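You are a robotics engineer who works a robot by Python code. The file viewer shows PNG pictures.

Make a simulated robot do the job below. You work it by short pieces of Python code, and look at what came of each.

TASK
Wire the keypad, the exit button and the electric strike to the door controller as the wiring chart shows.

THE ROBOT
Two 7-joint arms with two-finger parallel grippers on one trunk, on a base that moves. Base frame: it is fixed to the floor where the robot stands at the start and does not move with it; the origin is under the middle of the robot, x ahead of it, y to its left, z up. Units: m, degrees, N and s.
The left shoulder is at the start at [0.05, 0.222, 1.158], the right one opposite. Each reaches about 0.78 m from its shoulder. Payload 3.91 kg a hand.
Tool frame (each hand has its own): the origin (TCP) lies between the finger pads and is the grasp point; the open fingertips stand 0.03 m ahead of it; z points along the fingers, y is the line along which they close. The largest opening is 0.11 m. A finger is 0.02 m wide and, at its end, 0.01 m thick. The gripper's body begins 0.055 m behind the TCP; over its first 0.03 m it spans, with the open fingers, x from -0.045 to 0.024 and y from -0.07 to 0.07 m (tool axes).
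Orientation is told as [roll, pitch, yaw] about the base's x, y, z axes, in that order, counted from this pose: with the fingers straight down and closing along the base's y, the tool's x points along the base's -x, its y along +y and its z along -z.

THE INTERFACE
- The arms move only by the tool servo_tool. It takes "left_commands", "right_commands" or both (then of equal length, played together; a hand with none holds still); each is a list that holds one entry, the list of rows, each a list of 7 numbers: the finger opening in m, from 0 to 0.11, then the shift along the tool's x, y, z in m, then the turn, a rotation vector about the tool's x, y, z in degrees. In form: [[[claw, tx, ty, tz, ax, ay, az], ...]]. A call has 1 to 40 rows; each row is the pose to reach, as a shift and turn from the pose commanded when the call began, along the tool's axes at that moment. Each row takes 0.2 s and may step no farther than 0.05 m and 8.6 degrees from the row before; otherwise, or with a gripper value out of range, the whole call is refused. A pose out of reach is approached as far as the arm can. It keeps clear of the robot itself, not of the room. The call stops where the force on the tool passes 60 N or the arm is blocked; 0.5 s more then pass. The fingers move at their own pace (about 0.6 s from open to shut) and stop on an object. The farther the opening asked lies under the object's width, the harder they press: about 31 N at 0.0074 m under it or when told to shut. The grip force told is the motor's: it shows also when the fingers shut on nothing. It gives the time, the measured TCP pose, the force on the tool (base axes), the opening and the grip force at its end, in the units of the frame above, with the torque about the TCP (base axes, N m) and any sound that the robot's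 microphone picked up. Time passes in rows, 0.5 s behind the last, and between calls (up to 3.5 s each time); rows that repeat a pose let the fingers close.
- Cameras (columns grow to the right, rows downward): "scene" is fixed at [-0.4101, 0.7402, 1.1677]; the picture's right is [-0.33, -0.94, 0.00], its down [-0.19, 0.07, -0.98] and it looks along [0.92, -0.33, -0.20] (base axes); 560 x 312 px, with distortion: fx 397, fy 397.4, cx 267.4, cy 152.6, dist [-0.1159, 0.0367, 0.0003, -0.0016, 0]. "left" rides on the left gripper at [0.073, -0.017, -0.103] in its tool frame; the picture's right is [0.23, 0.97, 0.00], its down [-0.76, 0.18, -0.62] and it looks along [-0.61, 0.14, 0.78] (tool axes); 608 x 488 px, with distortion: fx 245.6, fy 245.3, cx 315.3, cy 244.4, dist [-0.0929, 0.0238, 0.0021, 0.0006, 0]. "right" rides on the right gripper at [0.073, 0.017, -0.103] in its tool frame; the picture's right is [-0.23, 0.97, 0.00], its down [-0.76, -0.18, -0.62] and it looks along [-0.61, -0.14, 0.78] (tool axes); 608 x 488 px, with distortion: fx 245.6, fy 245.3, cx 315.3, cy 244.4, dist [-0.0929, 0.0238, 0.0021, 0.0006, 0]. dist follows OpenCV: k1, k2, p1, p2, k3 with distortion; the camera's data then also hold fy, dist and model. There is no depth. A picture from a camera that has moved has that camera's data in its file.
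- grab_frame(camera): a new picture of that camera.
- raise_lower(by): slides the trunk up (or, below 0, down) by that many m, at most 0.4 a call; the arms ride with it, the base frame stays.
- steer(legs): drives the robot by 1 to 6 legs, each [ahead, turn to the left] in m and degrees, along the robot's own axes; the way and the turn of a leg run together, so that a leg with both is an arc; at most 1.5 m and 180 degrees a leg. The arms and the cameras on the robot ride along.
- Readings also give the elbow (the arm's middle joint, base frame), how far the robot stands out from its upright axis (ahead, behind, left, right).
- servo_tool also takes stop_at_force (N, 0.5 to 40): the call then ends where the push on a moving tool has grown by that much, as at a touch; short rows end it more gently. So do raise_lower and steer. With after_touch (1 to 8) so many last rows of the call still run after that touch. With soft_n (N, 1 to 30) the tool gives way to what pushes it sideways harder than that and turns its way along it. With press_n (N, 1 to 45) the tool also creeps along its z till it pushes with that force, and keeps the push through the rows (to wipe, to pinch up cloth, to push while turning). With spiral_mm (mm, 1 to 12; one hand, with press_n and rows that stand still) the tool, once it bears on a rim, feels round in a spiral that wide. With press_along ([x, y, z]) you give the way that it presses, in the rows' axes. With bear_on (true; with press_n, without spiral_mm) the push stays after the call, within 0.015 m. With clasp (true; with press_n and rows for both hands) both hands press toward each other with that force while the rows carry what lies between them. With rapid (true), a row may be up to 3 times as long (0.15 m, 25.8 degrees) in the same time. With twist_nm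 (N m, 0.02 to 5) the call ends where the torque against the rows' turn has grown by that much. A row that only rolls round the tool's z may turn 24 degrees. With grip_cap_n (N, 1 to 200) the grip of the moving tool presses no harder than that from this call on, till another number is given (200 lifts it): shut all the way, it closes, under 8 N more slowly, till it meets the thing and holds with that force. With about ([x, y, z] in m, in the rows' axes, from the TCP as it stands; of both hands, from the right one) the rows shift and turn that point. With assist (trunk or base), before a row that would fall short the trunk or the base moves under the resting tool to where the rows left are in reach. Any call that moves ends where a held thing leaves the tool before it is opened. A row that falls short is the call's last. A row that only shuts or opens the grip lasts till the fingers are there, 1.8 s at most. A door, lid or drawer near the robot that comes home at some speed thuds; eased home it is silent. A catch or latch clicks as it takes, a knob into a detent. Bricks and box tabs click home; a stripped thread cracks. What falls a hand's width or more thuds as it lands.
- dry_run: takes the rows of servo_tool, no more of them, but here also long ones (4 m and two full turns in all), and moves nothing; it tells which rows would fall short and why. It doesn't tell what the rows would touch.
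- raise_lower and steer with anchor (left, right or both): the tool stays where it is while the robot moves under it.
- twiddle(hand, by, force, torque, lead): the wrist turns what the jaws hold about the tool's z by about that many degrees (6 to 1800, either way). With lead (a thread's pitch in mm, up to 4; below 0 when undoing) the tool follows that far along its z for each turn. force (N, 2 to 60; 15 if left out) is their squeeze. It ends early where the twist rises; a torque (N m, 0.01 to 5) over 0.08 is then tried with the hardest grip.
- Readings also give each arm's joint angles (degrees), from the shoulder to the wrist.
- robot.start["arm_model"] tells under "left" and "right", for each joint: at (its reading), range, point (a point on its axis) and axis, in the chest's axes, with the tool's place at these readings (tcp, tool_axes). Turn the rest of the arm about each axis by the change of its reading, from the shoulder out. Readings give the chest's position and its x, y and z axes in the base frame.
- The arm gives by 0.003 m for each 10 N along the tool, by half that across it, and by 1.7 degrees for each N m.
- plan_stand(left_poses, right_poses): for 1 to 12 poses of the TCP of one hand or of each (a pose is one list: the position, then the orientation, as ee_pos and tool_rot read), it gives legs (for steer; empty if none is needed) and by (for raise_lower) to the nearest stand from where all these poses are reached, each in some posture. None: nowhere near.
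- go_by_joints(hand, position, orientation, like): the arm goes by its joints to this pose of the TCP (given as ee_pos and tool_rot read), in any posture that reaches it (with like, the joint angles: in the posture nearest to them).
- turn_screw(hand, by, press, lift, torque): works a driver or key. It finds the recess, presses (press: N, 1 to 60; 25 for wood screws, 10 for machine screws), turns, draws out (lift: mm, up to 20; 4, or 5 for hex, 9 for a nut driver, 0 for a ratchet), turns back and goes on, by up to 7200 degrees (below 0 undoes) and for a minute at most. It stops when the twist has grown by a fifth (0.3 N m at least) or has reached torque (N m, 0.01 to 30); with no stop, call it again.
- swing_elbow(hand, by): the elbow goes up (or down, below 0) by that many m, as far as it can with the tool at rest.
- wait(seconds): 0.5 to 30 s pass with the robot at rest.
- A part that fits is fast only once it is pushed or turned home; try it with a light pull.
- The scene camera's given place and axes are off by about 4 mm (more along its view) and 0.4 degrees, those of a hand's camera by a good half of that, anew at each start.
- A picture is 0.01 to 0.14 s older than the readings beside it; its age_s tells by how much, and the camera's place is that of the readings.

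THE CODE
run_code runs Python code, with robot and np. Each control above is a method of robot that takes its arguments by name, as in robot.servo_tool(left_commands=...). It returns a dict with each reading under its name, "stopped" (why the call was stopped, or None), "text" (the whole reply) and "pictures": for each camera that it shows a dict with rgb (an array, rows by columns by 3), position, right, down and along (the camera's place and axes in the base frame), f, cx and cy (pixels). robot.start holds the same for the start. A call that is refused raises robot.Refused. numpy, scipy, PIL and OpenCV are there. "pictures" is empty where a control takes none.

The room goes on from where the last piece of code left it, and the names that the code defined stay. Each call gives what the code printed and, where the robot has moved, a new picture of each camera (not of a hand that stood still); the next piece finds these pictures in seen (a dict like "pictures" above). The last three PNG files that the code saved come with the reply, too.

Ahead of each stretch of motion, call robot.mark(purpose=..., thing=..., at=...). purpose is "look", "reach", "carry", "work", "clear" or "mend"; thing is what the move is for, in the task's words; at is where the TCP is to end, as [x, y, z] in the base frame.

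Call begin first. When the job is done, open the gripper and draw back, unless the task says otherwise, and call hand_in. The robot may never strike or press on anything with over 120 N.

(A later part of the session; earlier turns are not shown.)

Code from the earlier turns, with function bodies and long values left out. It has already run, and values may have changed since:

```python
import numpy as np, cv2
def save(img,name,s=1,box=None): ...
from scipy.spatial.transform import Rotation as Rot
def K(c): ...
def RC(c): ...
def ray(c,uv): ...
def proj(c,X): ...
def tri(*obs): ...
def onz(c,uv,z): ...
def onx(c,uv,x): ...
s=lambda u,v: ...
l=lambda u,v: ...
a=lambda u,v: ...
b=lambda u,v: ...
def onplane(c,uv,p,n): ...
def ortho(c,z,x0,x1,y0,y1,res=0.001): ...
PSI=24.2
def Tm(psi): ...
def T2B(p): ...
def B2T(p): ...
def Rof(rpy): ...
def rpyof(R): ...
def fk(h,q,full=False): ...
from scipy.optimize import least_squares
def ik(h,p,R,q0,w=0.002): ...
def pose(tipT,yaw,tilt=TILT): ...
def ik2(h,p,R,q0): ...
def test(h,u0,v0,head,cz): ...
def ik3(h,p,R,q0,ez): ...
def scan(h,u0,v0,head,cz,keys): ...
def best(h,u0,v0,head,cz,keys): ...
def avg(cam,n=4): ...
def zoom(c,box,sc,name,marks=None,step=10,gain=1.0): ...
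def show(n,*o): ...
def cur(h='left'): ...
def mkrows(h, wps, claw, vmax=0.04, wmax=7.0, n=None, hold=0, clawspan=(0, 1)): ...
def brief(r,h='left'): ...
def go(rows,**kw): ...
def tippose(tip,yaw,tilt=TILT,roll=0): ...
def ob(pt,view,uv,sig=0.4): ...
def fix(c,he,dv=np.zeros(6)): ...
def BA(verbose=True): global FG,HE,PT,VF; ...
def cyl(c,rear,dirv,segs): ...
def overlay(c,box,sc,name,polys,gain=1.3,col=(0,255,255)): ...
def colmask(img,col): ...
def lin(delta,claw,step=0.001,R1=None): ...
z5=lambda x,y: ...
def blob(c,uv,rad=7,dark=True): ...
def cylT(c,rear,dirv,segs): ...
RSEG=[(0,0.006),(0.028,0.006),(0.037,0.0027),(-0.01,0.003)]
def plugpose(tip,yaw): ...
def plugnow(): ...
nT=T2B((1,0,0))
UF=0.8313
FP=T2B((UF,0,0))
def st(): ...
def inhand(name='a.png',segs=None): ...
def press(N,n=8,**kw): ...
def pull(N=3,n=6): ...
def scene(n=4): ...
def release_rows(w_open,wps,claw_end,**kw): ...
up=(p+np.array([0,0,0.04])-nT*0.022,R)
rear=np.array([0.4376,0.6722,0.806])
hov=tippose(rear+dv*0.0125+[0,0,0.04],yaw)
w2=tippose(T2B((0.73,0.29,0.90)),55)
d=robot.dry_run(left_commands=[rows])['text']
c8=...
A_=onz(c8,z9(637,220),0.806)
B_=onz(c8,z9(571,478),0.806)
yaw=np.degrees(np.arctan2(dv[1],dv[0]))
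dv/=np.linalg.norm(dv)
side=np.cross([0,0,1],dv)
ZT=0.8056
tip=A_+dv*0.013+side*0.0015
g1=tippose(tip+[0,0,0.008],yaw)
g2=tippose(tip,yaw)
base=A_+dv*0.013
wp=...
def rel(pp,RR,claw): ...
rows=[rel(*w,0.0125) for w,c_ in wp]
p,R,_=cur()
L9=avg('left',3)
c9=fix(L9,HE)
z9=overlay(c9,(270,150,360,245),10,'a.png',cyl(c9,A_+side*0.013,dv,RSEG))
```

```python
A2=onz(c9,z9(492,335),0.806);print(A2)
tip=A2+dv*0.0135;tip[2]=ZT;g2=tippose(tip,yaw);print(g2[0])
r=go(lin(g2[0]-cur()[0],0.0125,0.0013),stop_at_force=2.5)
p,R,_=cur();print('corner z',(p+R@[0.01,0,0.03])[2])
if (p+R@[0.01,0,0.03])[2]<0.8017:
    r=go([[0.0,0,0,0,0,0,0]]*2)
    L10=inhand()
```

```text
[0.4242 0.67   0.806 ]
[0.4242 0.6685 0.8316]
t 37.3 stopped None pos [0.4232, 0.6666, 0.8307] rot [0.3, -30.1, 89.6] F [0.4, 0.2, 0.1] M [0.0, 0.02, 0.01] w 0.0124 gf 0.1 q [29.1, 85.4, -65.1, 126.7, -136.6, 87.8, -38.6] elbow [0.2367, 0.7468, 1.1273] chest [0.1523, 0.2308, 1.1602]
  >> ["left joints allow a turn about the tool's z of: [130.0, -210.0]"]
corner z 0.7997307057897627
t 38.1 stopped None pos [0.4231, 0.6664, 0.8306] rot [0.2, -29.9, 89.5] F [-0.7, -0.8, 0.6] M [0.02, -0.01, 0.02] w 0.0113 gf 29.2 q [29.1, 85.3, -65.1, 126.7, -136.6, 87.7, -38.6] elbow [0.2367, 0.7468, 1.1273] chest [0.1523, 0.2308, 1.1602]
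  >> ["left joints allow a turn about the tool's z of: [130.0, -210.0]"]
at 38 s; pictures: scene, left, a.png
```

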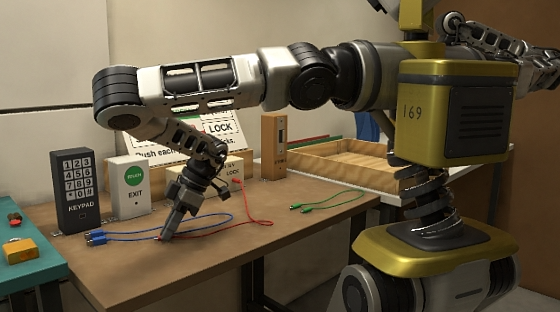

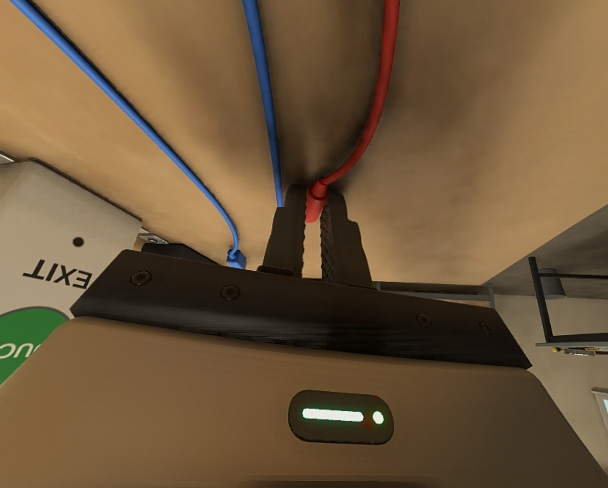

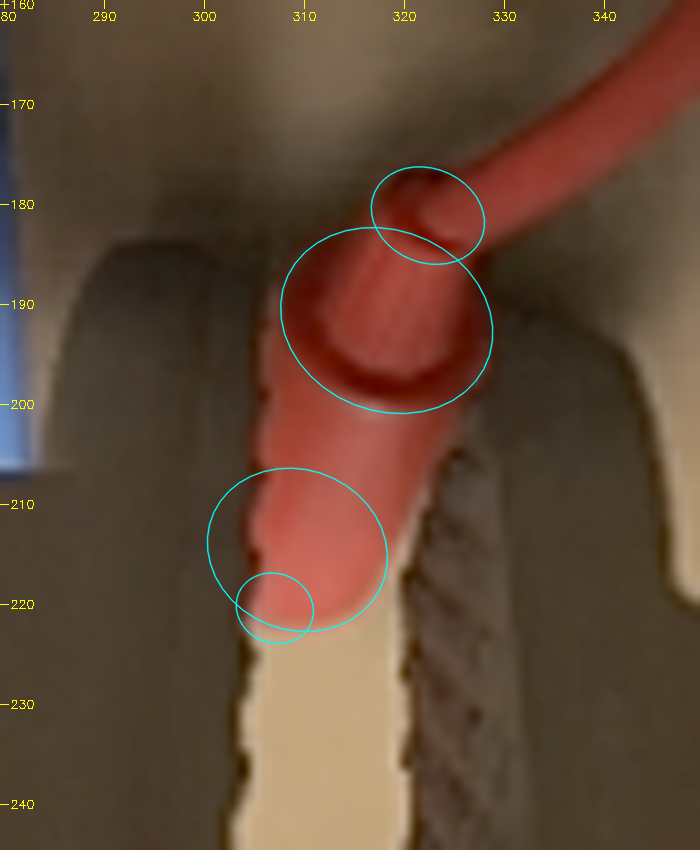

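```python
STRIKE=np.array([UF,-0.0887,0.8405])
w1=tippose(T2B((0.665,0.43,0.86)),86);w2=tippose(T2B((0.71,0.25,0.90)),55);w2b=tippose(T2B((0.75,0.08,0.89)),32)
w3=plugpose(T2B(STRIKE+[-0.02,0.032,0.012]),PSI);w4=plugpose(T2B(STRIKE+[-0.006,0,0]),PSI);w5=plugpose(T2B(STRIKE+[0.013,0,0]),PSI)
print(robot.dry_run(left_commands=[mkrows('left',[w1,w2,w2b,w3,w4,w5],0.0,vmax=0.035)])['text'])
rows=mkrows('left',[w1,w2,w2b,w3],0.0,vmax=0.035)
d=robot.dry_run(left_commands=[rows])['text'];print(len(rows),d)
```

```text
every row is in reach
21 every row is in reach
at 38 s; pictures: scene
```

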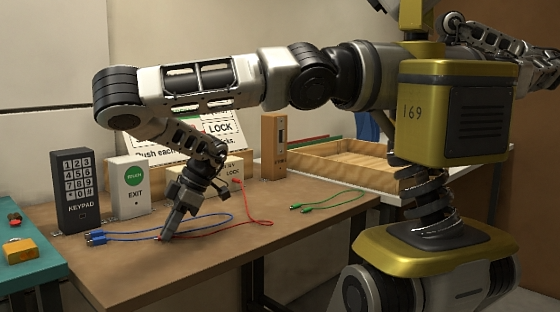

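```python
robot.mark(purpose='carry',thing='red lead, second plug to the strike',at=w3[0].tolist())
r=go(rows);st();L11=inhand();c11=fix(L11,HE)
e=blob(L11,proj(c11,T2B(STRIKE))[0],9);print(e,proj(c11,T2B(STRIKE))[0],B2T(onplane(c11,e[0],FP,nT)))
zb=zoom(L11,(190,140,340,290),7,'b.png',marks=[e[0]])
```

```text
t 42.8 stopped None pos [0.7293, 0.2676, 0.8793] rot [0.2, -30.3, 24.5] F [-0.5, 0.3, -0.9] M [0.01, 0.02, 0.01] w 0.0113 gf 29.0 q [72.7, 7.7, -86.1, 68.3, -136.8, 84.0, -91.2] elbow [0.4891, 0.4696, 1.0744] chest [0.1523, 0.2309, 1.1604]
  >> ["left joints allow a turn about the tool's z of: [90.0, -280.0]"]
plug tip T [ 0.813  -0.0545  0.8544] yaw 24.6 pitch 0.1
(array([261.5227, 205.2387]), np.float64(44.27673896783844)) [261.3791 205.2222] [ 0.8313 -0.0886  0.8405]
at 43 s; pictures: scene, left, a.png, b.png
```

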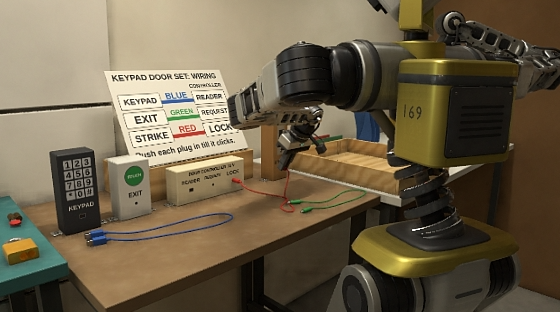

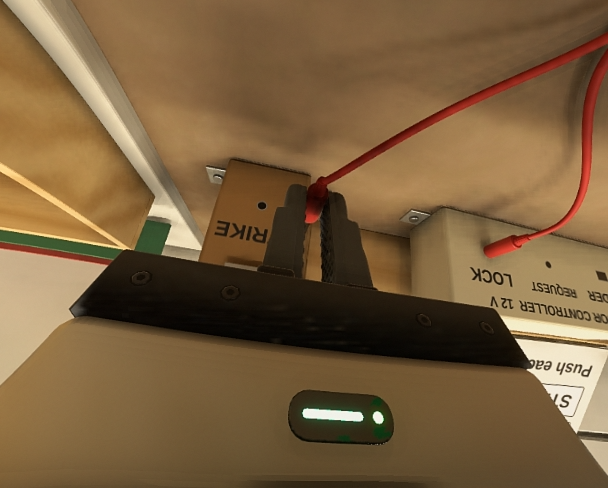

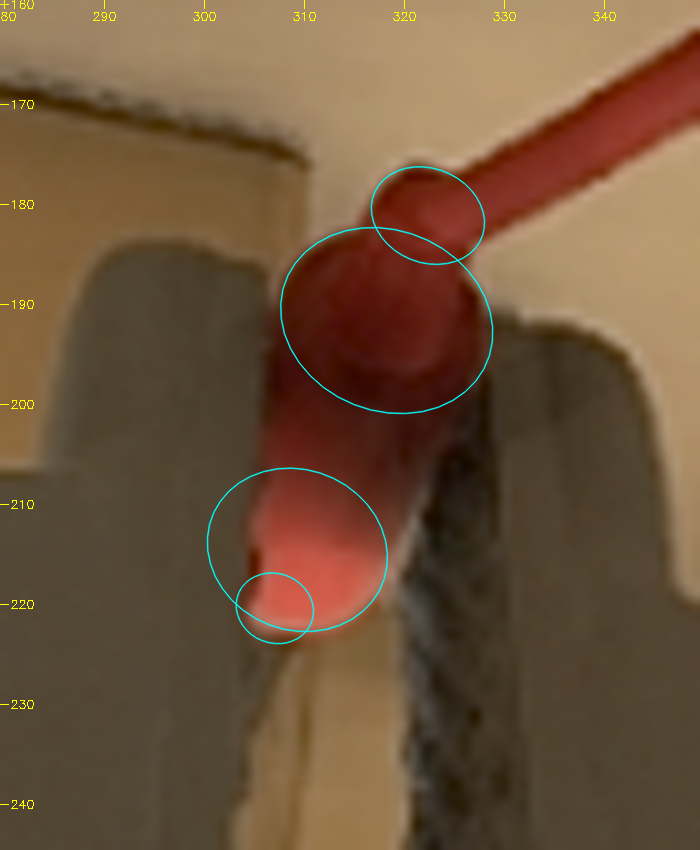

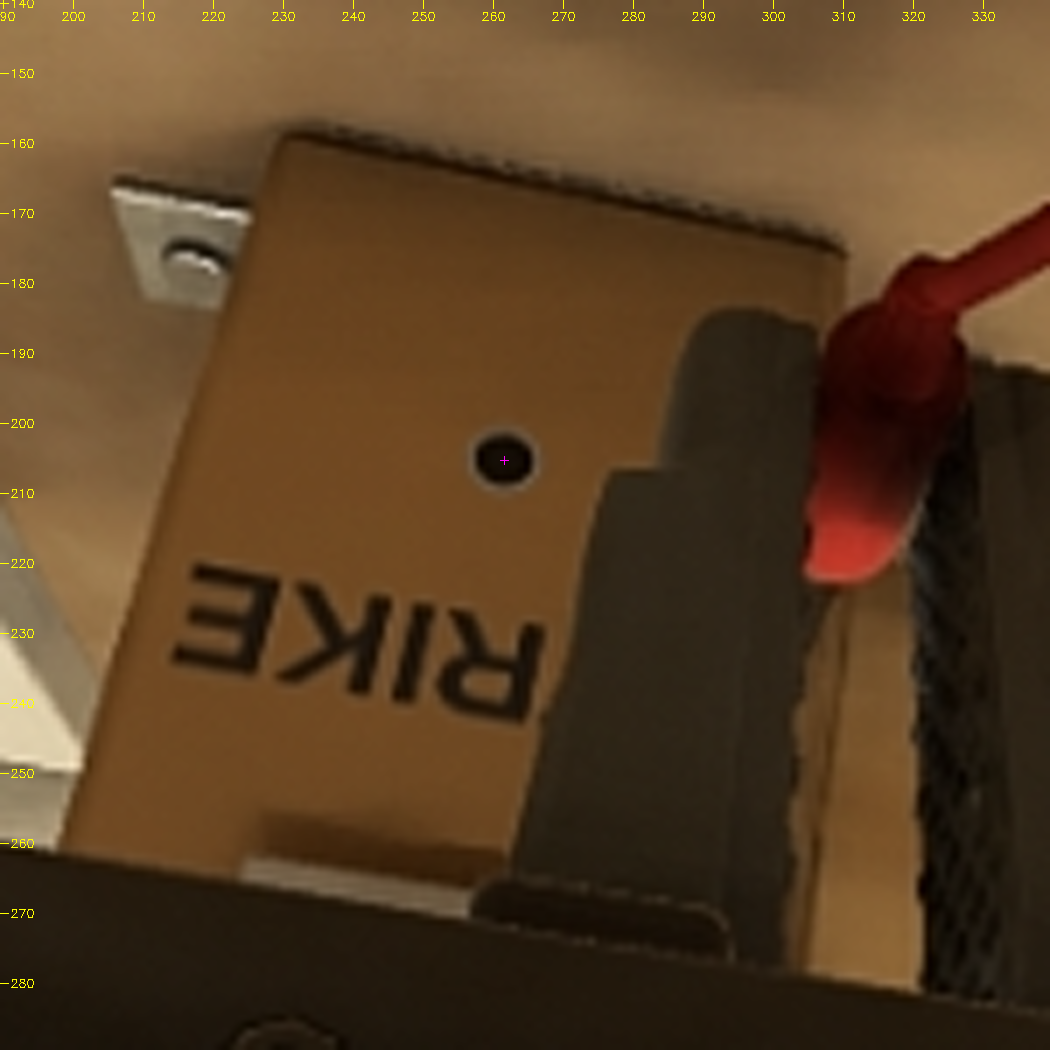

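```python
def lineup(sock,gap=0.007,yaw=PSI):
    t=B2T(plugnow()[0]);mid=np.array([min(t[0]+0.004,sock[0]-gap-0.003),sock[1]+0.2*(t[1]-sock[1]),sock[2]+0.2*(t[2]-sock[2])])
    w1=plugpose(T2B(mid),yaw);w2=plugpose(T2B(sock+[-gap,0,0]),yaw)
    r=go(mkrows('left',[w1,w2],0.0,vmax=0.015));return st()
def enter(sock,depth=0.008,yaw=PSI,F=4):
    t=B2T(plugnow()[0]);us=np.arange(t[0]+0.0013,sock[0]+depth,0.0013);rows=[]
    for i,u in enumerate(us):
        k=min(1,(i+1)/2);q=np.array([u,t[1]+k*(sock[1]-t[1]),t[2]+k*(sock[2]-t[2])])
        rows.append(rel(*plugpose(T2B(q),yaw),0.0))
    r=go(rows,stop_at_force=F);t=st();print('F_T',B2T(r['left_contact_force']),'depth',t[0]-sock[0]);return t
SK=np.array([UF,-0.0886,0.8402])
robot.mark(purpose='carry',thing='red lead, second plug to the strike',at=plugpose(T2B(SK+[-0.007,0,0]),PSI)[0].tolist())
t=lineup(SK)
robot.mark(purpose='work',thing='red lead, push plug into the strike',at=plugpose(T2B(SK+[0.009,0,0]),PSI)[0].tolist())
t=enter(SK);inhand();
```

```text
t 44.1 stopped None pos [0.7548, 0.2405, 0.8645] rot [-0.5, -30.1, 24.3] F [0.3, -0.6, -1.0] M [0.05, 0.01, 0.01] w 0.0113 gf 29.0 q [72.5, -0.8, -86.3, 53.1, -136.5, 77.8, -95.5] elbow [0.4888, 0.4255, 1.0714] chest [0.1523, 0.2308, 1.1604]
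  >> ["left joints allow a turn about the tool's z of: [80.0, -280.0]"]
plug tip T [ 0.825  -0.0903  0.8394] yaw 24.0 pitch -0.1
t 46.0 stopped stopped in row 6 (left hand): the force on the tool changed by as much as was asked; the commanded pose now lies on the row's line, as far along as the tool got pos [0.7598, 0.2441, 0.8645] rot [0.3, -30.1, 23.8] F [0.3, -1.1, -0.8] M [0.01, -0.02, -0.08] w 0.0113 gf 29.2 q [72.8, -1.4, -86.4, 51.0, -136.1, 77.3, -97.0] elbow [0.4886, 0.4205, 1.0746] chest [0.1524, 0.2308, 1.1604]
  >> ["left joints allow a turn about the tool's z of: [80.0, -280.0]", "stopped in row 6 (left hand): the force on the tool changed by as much as was asked; the commanded pose now lies on the row's line, as far along as the tool got"]
plug tip T [ 0.8311 -0.0889  0.8394] yaw 24.0 pitch -0.1
F_T [-0.1773 -1.1263 -0.8   ] depth -0.00024758064729135665
at 46 s; pictures: scene, left, a.png
```

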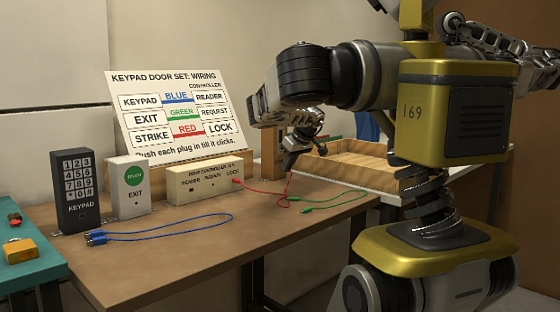

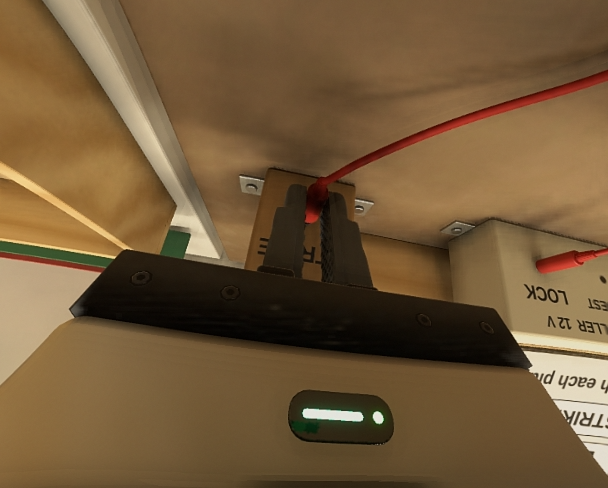

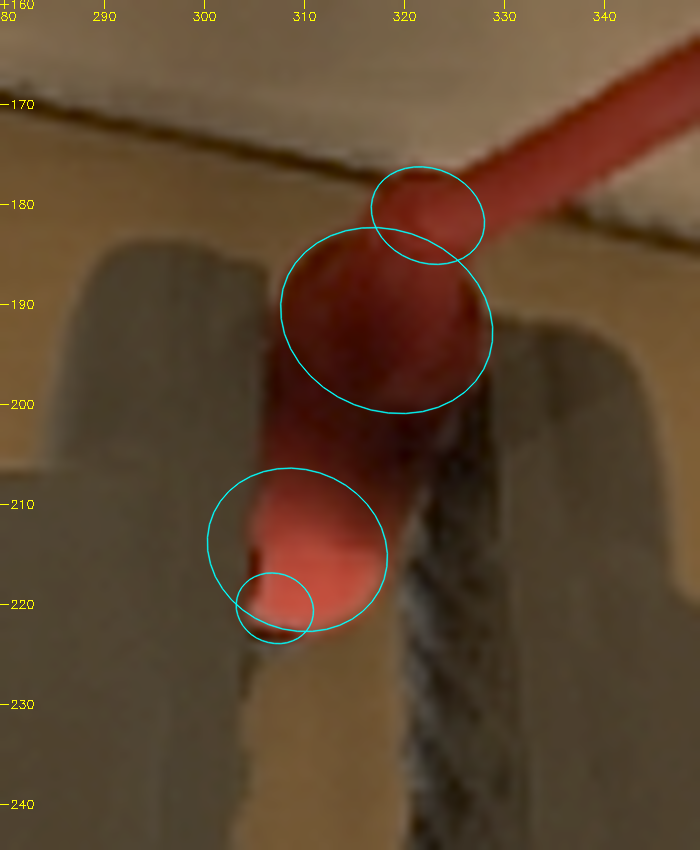

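```python
p,R,_=cur()
rows=[rel(p+T2B(d),R,0.0) for d in [(0,0.0002,0.0006),(0.0003,0.0002,0.0011)]+[(0.0003+0.0012*i,0.0002,0.0011) for i in range(1,7)]]
r=go(rows,stop_at_force=5);t=st();print('F_T',B2T(r['left_contact_force']),'depth',t[0]-UF);inhand();
```

```text
t 48.0 stopped stopped in row 8 (left hand): the force on the tool changed by as much as was asked; the commanded pose now lies on the row's line, as far along as the tool got pos [0.7624, 0.2458, 0.866] rot [0.4, -30.1, 23.8] F [-1.2, -0.7, -1.1] M [-0.05, 0.03, -0.03] w 0.0113 gf 28.7 q [73.0, -1.5, -86.4, 50.2, -135.8, 77.0, -97.6] elbow [0.4893, 0.4205, 1.0738] chest [0.1524, 0.2307, 1.1604]
  >> ["left joints allow a turn about the tool's z of: [80.0, -280.0]", "stopped in row 8 (left hand): the force on the tool changed by as much as was asked; the commanded pose now lies on the row's line, as far along as the tool got"]
plug tip T [ 0.8341 -0.0883  0.8409] yaw 24.0 pitch -0.1
F_T [-1.3815 -0.1466 -1.1   ] depth 0.0028210791837393057
at 48 s; pictures: scene, a.png
```

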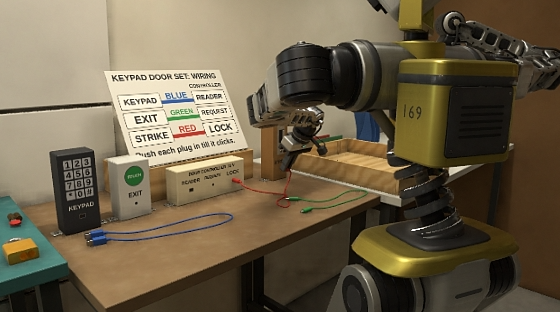

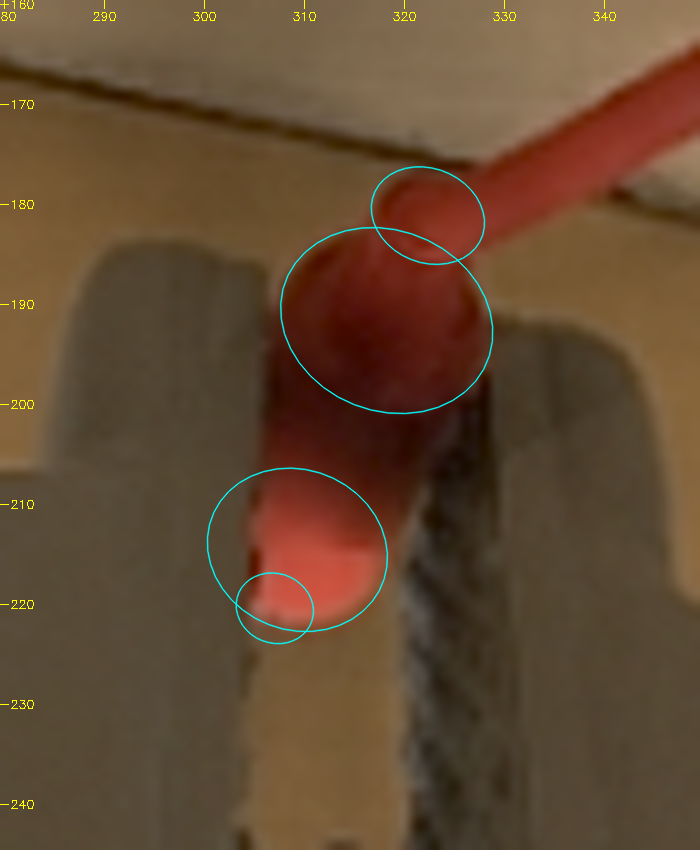

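```python
r=press(15)
if 'snap' in r['text'] or 'click' in r['text']:
    robot.mark(purpose='work',thing='red lead, light pull on the plug in the strike',at=cur()[0].tolist())
    r=pull()
inhand();S4=scene();zoom(S4,(200,150,380,240),7,'b.png');save(ortho(S4,0.803,0.25,0.85,0.0,0.95,0.0007),'o1.png')
```

```text
t 49.8 stopped None pos [0.769, 0.248, 0.8663] rot [0.5, -29.1, 23.8] F [-14.3, -3.2, -0.5] M [-0.09, 0.37, 0.11] w 0.0113 gf 29.1 q [73.4, -2.8, -85.9, 46.2, -134.4, 75.7, -100.3] elbow [0.4879, 0.4153, 1.0754] chest [0.1506, 0.2301, 1.1586]
  >> ["left joints allow a turn about the tool's z of: [70.0, -280.0]", 'heard: snap']
plug tip T [ 0.8406 -0.0889  0.8406] yaw 24.1 pitch -1.1
F_T [-14.3551   2.9431  -0.5   ]
t 51.3 stopped None pos [0.7673, 0.2474, 0.8654] rot [0.0, -30.2, 23.8] F [5.2, -1.4, -2.6] M [-0.05, -0.06, -0.11] w 0.0113 gf 28.8 q [73.2, -1.7, -86.6, 48.9, -135.6, 75.8, -98.4] elbow [0.4856, 0.4213, 1.0777] chest [0.1524, 0.2305, 1.1599]
  >> ["left joints allow a turn about the tool's z of: [80.0, -280.0]"]
plug tip T [ 0.8393 -0.0891  0.8404] yaw 23.8 pitch 0.0
F_T [ 4.1691 -3.4086 -2.6   ]
at 51 s; pictures: scene, left, a.png, b.png, o1.png
```

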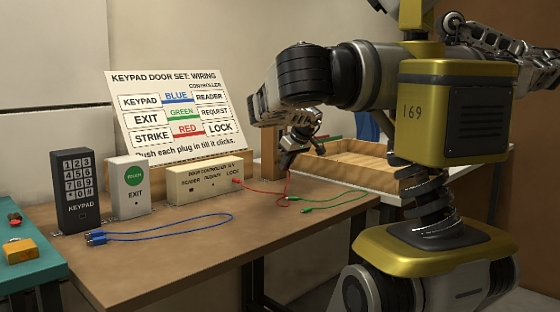

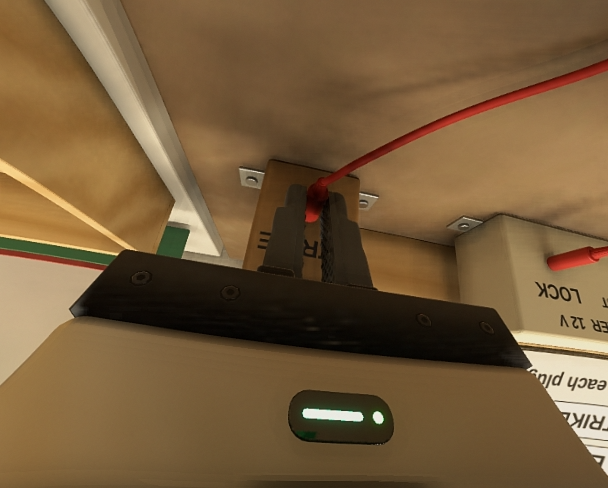

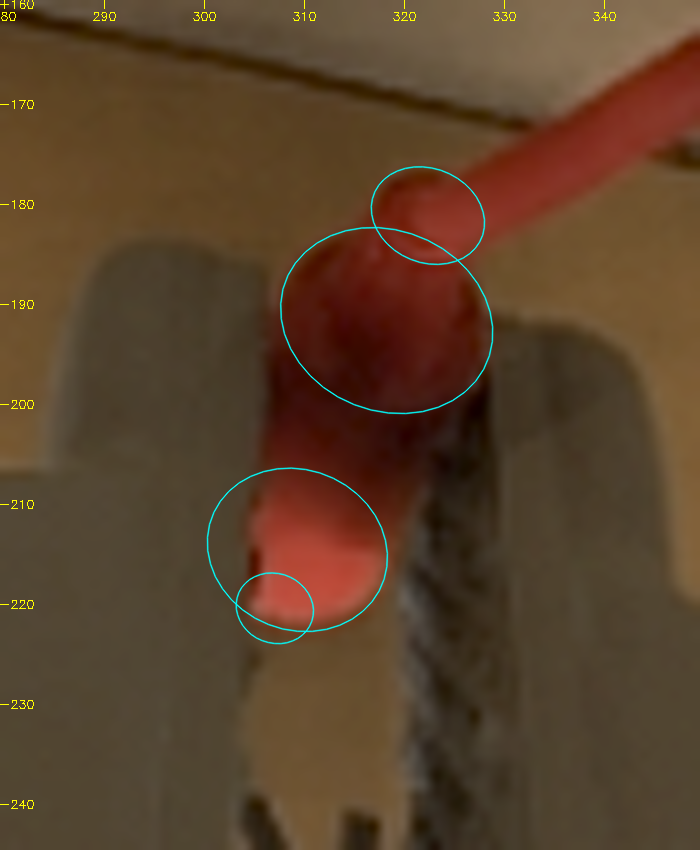

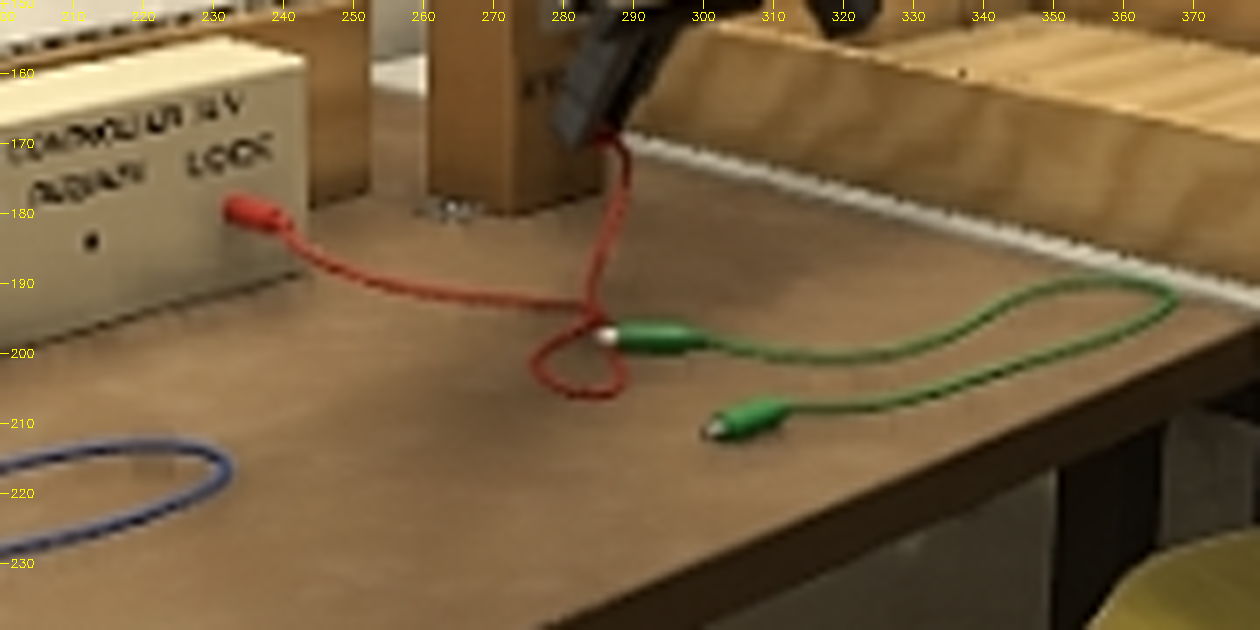

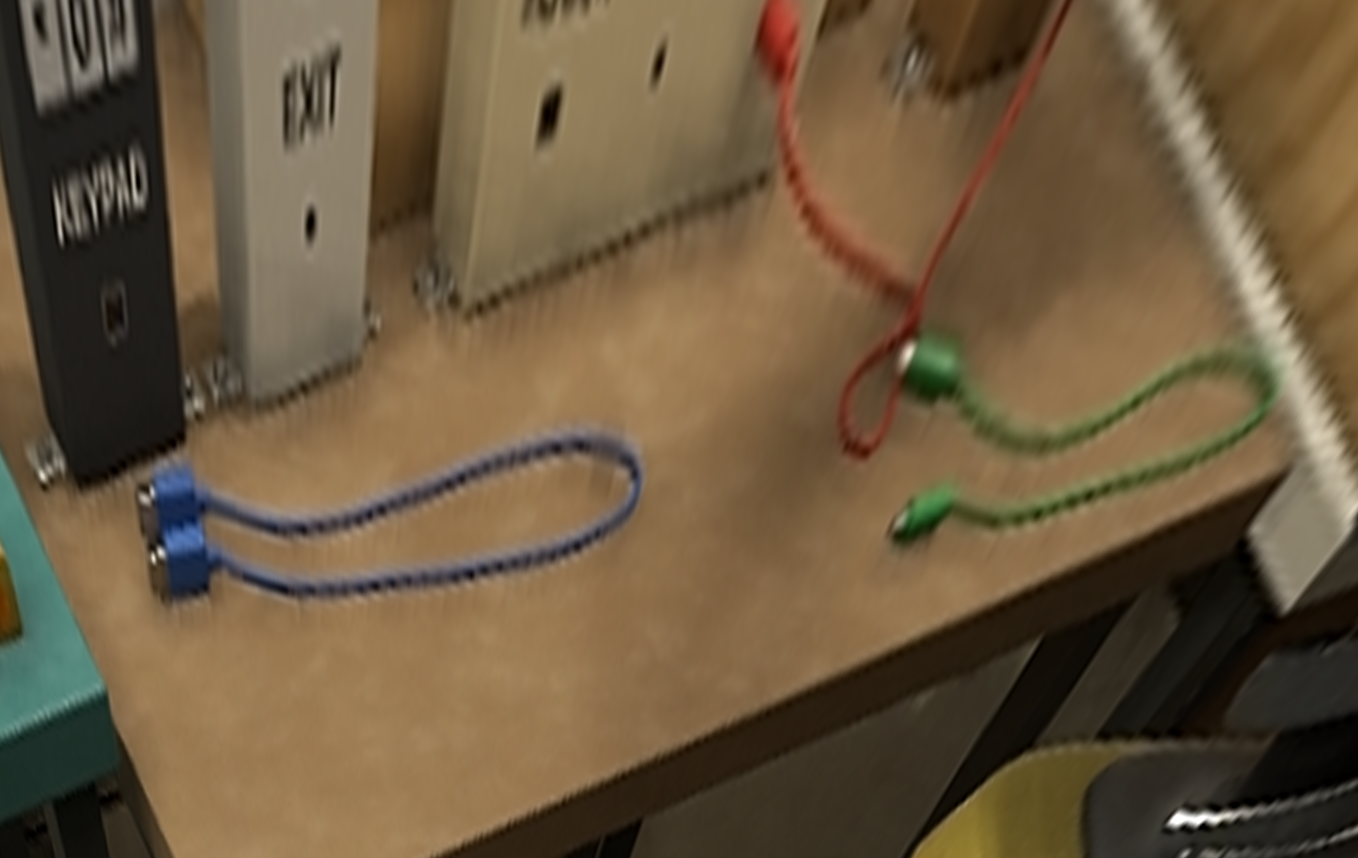

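```python
p,R,_=cur()
up=(p+np.array([0,0,0.04])-nT*0.025,R)
yaw=101.5;dv=Tm(yaw)[:,0];rear=np.array([0.4456,0.8194,0.8065])-dv*0.014
hov=tippose(rear+dv*0.0125+[0,0,0.04],yaw)
w2=tippose(T2B((0.73,0.15,0.91)),45);w3=tippose(T2B((0.715,0.42,0.885)),85)
rows=release_rows(0.026,[up,w2,w3,hov],0.028,vmax=0.04)
d=robot.dry_run(left_commands=[rows])['text'];print(len(rows),d)
if 'every row' in d:
    robot.mark(purpose='reach',thing='blue lead, first plug (after letting go of the red one)',at=hov[0].tolist())
    r=go(rows);L12=avg('left',4);c12=fix(L12,HE)
    z12=zoom(c12,(230,105,360,205),10,'a.png',gain=1.3);zk=zoom(c12,(90,120,250,260),8,'c.png',gain=1.8)
    S3=scene();zoom(S3,(200,140,340,230),8,'b.png')
```

```text
24 every row is in reach
t 57.1 stopped None pos [0.4429, 0.8004, 0.8759] rot [0.4, -30.2, 101.5] F [0.6, 0.9, -0.1] M [-0.02, -0.02, -0.02] w 0.027 gf 0.0 q [61.9, 94.3, -87.2, 106.2, -122.6, 80.7, -56.5] elbow [0.2042, 0.7479, 1.1631] chest [0.1516, 0.2299, 1.1605]
  >> ["left joints allow a turn about the tool's z of: [110.0, -230.0]"]
at 57 s; pictures: scene, left, a.png, c.png, b.png
```

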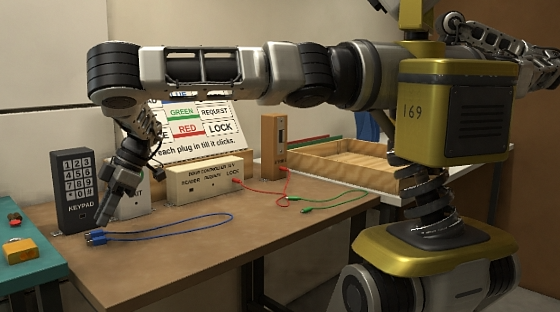

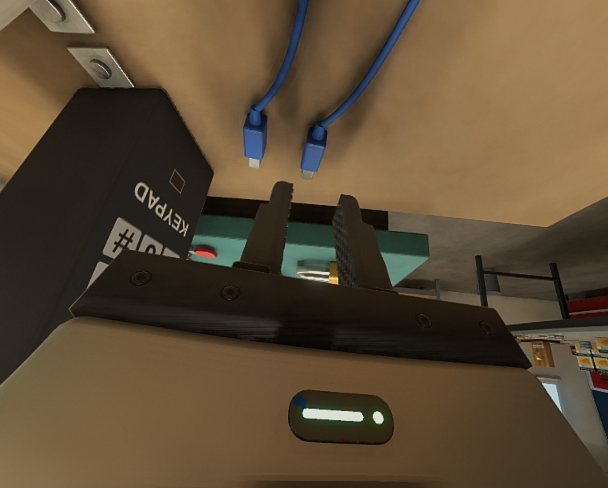

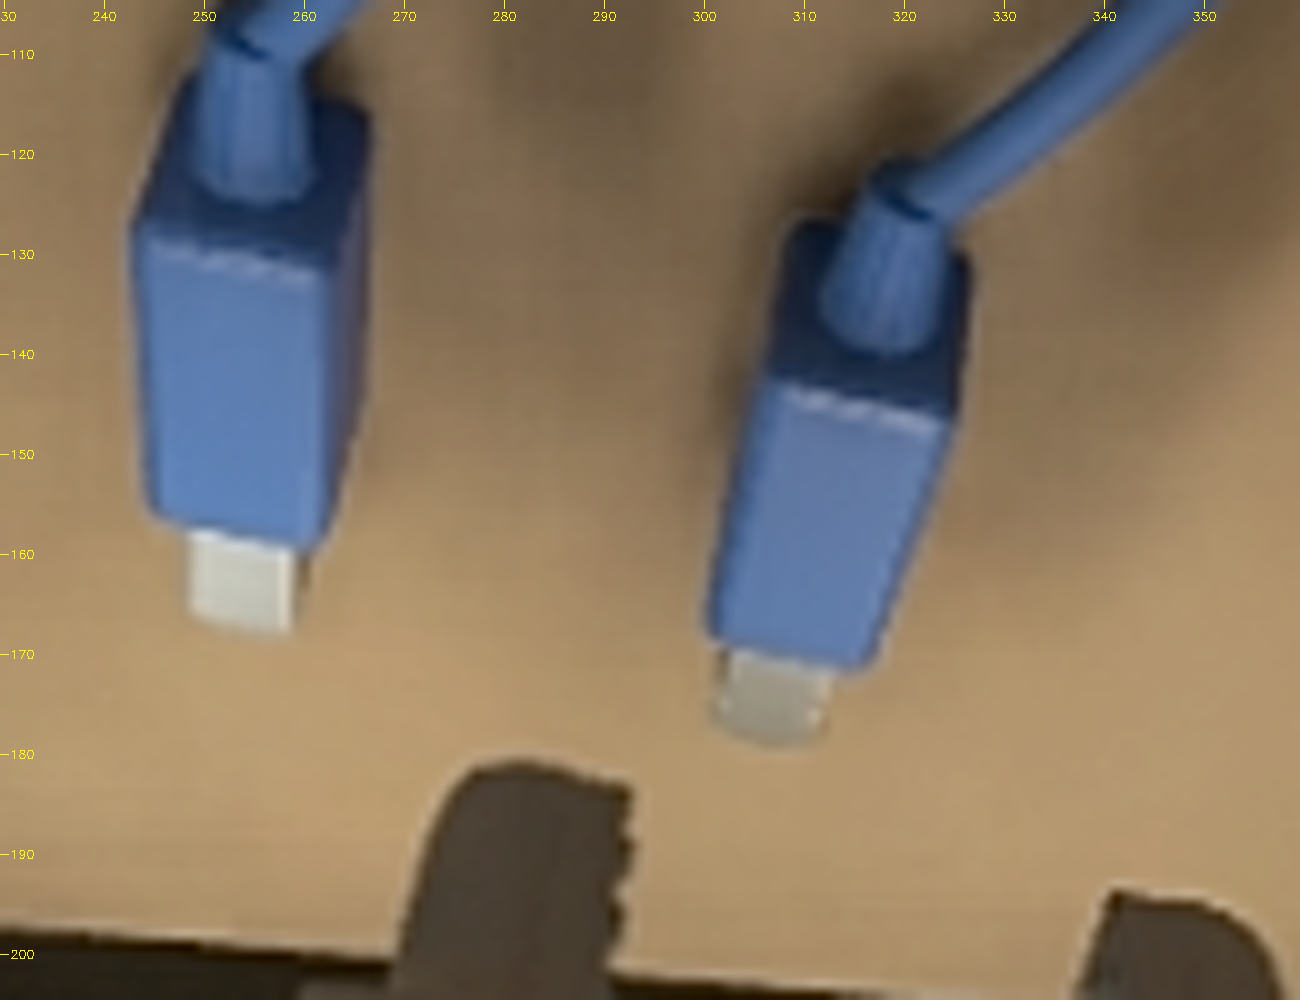

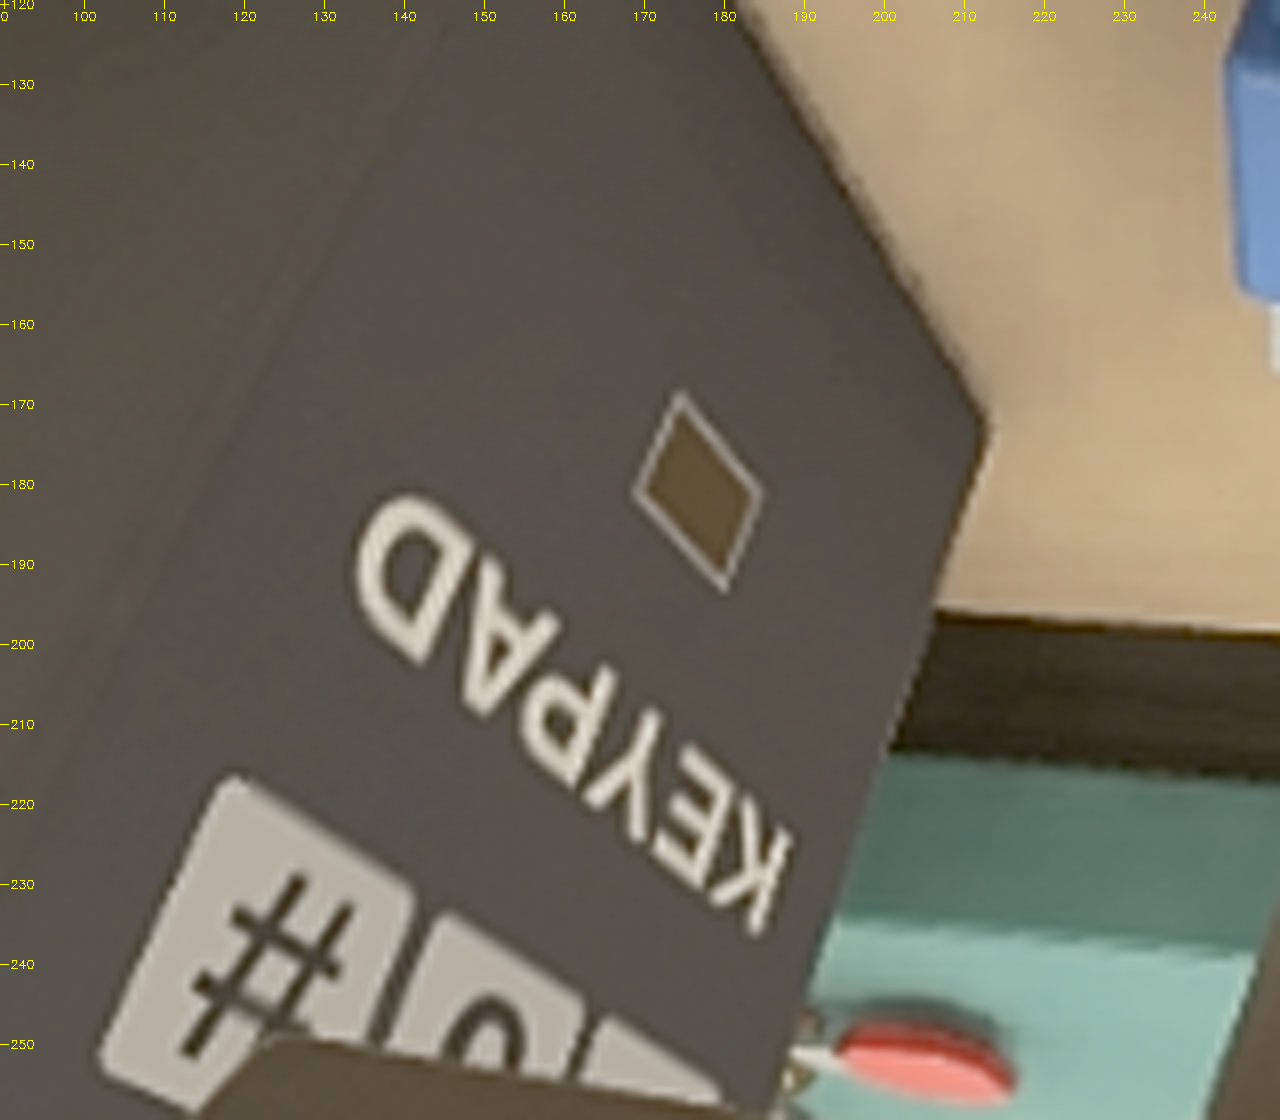

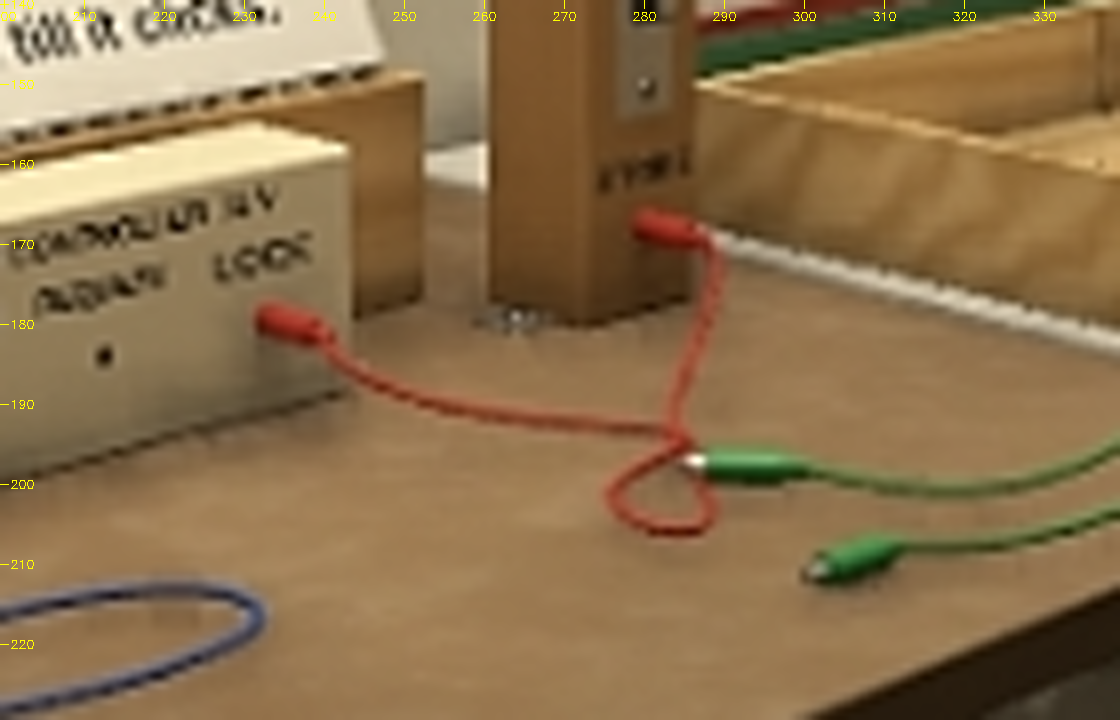

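```python
print('socket',[B2T(onplane(c12,zk(*u),FP,nT)) for u in [(682,402),(756,494),(723,580),(642,491)]])
def boxpts(rear,yaw,w,h,s0,s1,zc=None):
    Rz=Tm(yaw);return {(i,j,k):rear+Rz@np.array([(s0,s1)[i],j*w/2,k*h/2]) for i in (0,1) for j in (-1,1) for k in (-1,1)}
def boxedges(P_):
    o=[(-1,-1),(1,-1),(1,1),(-1,1),(-1,-1)]
    return [np.array([P_[(i,)+q] for q in o]) for i in (0,1)]+[np.array([P_[(0,)+q],P_[(1,)+q]]) for q in o[:4]]
# corners: (i, j(left=+1), k(top=+1)) ; picture right = left of the plug
obsF={(0,-1,-1):(187,72),(0,1,-1):(378,108),(0,-1,1):(130,232),(0,1,1):(335,275),(1,-1,1):(146,515),(1,1,1):(320,553)}
obsN={(0,-1,-1):(788,215),(0,1,-1):(976,258),(0,-1,1):(757,382),(0,1,1):(955,428),(1,-1,1):(702,636),(1,1,1):(872,676)}
def f(x):
    w,h,L=x[:3];o=[]
    for ob_,q in ((obsF,x[3:6]),(obsN,x[6:9])):
        P_=boxpts(np.array([q[0],q[1],0.800+h/2]),q[2]*1000,w,h,0,L)
        o+=[proj(c12,P_[k])[0]-z12(*v) for k,v in ob_.items()]
    return np.concatenate(o)
s_=least_squares(f,[0.013,0.015,0.028,0.487,0.812,0.1,0.448,0.805,0.1],x_scale=0.001);print(s_.x,np.abs(s_.fun).max())
bw,bh,bl=s_.x[:3];BF=np.array([*s_.x[3:5],0.8+bh/2]);BFy=s_.x[5]*1000;BN=np.array([*s_.x[6:8],0.8+bh/2]);BNy=s_.x[8]*1000
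def bluemodel(c,rear,yaw,mw=0.008,mh=0.0117,ml=0.014):
    return [proj(c,e) for e in boxedges(boxpts(rear,yaw,bw,bh,0,bl))+boxedges(boxpts(rear,yaw,mw,mh,bl,bl+ml))]
overlay(c12,(230,105,340,190),12,'a.png',bluemodel(c12,BF,BFy)+bluemodel(c12,BN,BNy))
S5=scene(8);overlay(S5,(78,222,118,252),28,'b.png',bluemodel(S5,BF,BFy)+bluemodel(S5,BN,BNy));zoom(S5,(78,222,118,252),28,'c.png',gain=1.4)
```

```text
socket [array([0.8313, 0.5618, 0.8345]), array([0.8313, 0.5745, 0.8346]), array([0.8313, 0.5745, 0.8437]), array([0.8313, 0.5614, 0.8438])]
[0.0125 0.0147 0.0261 0.4856 0.8146 0.1006 0.4469 0.8076 0.1018] 0.5548569384366715
at 57 s; pictures: a.png, b.png, c.png
```

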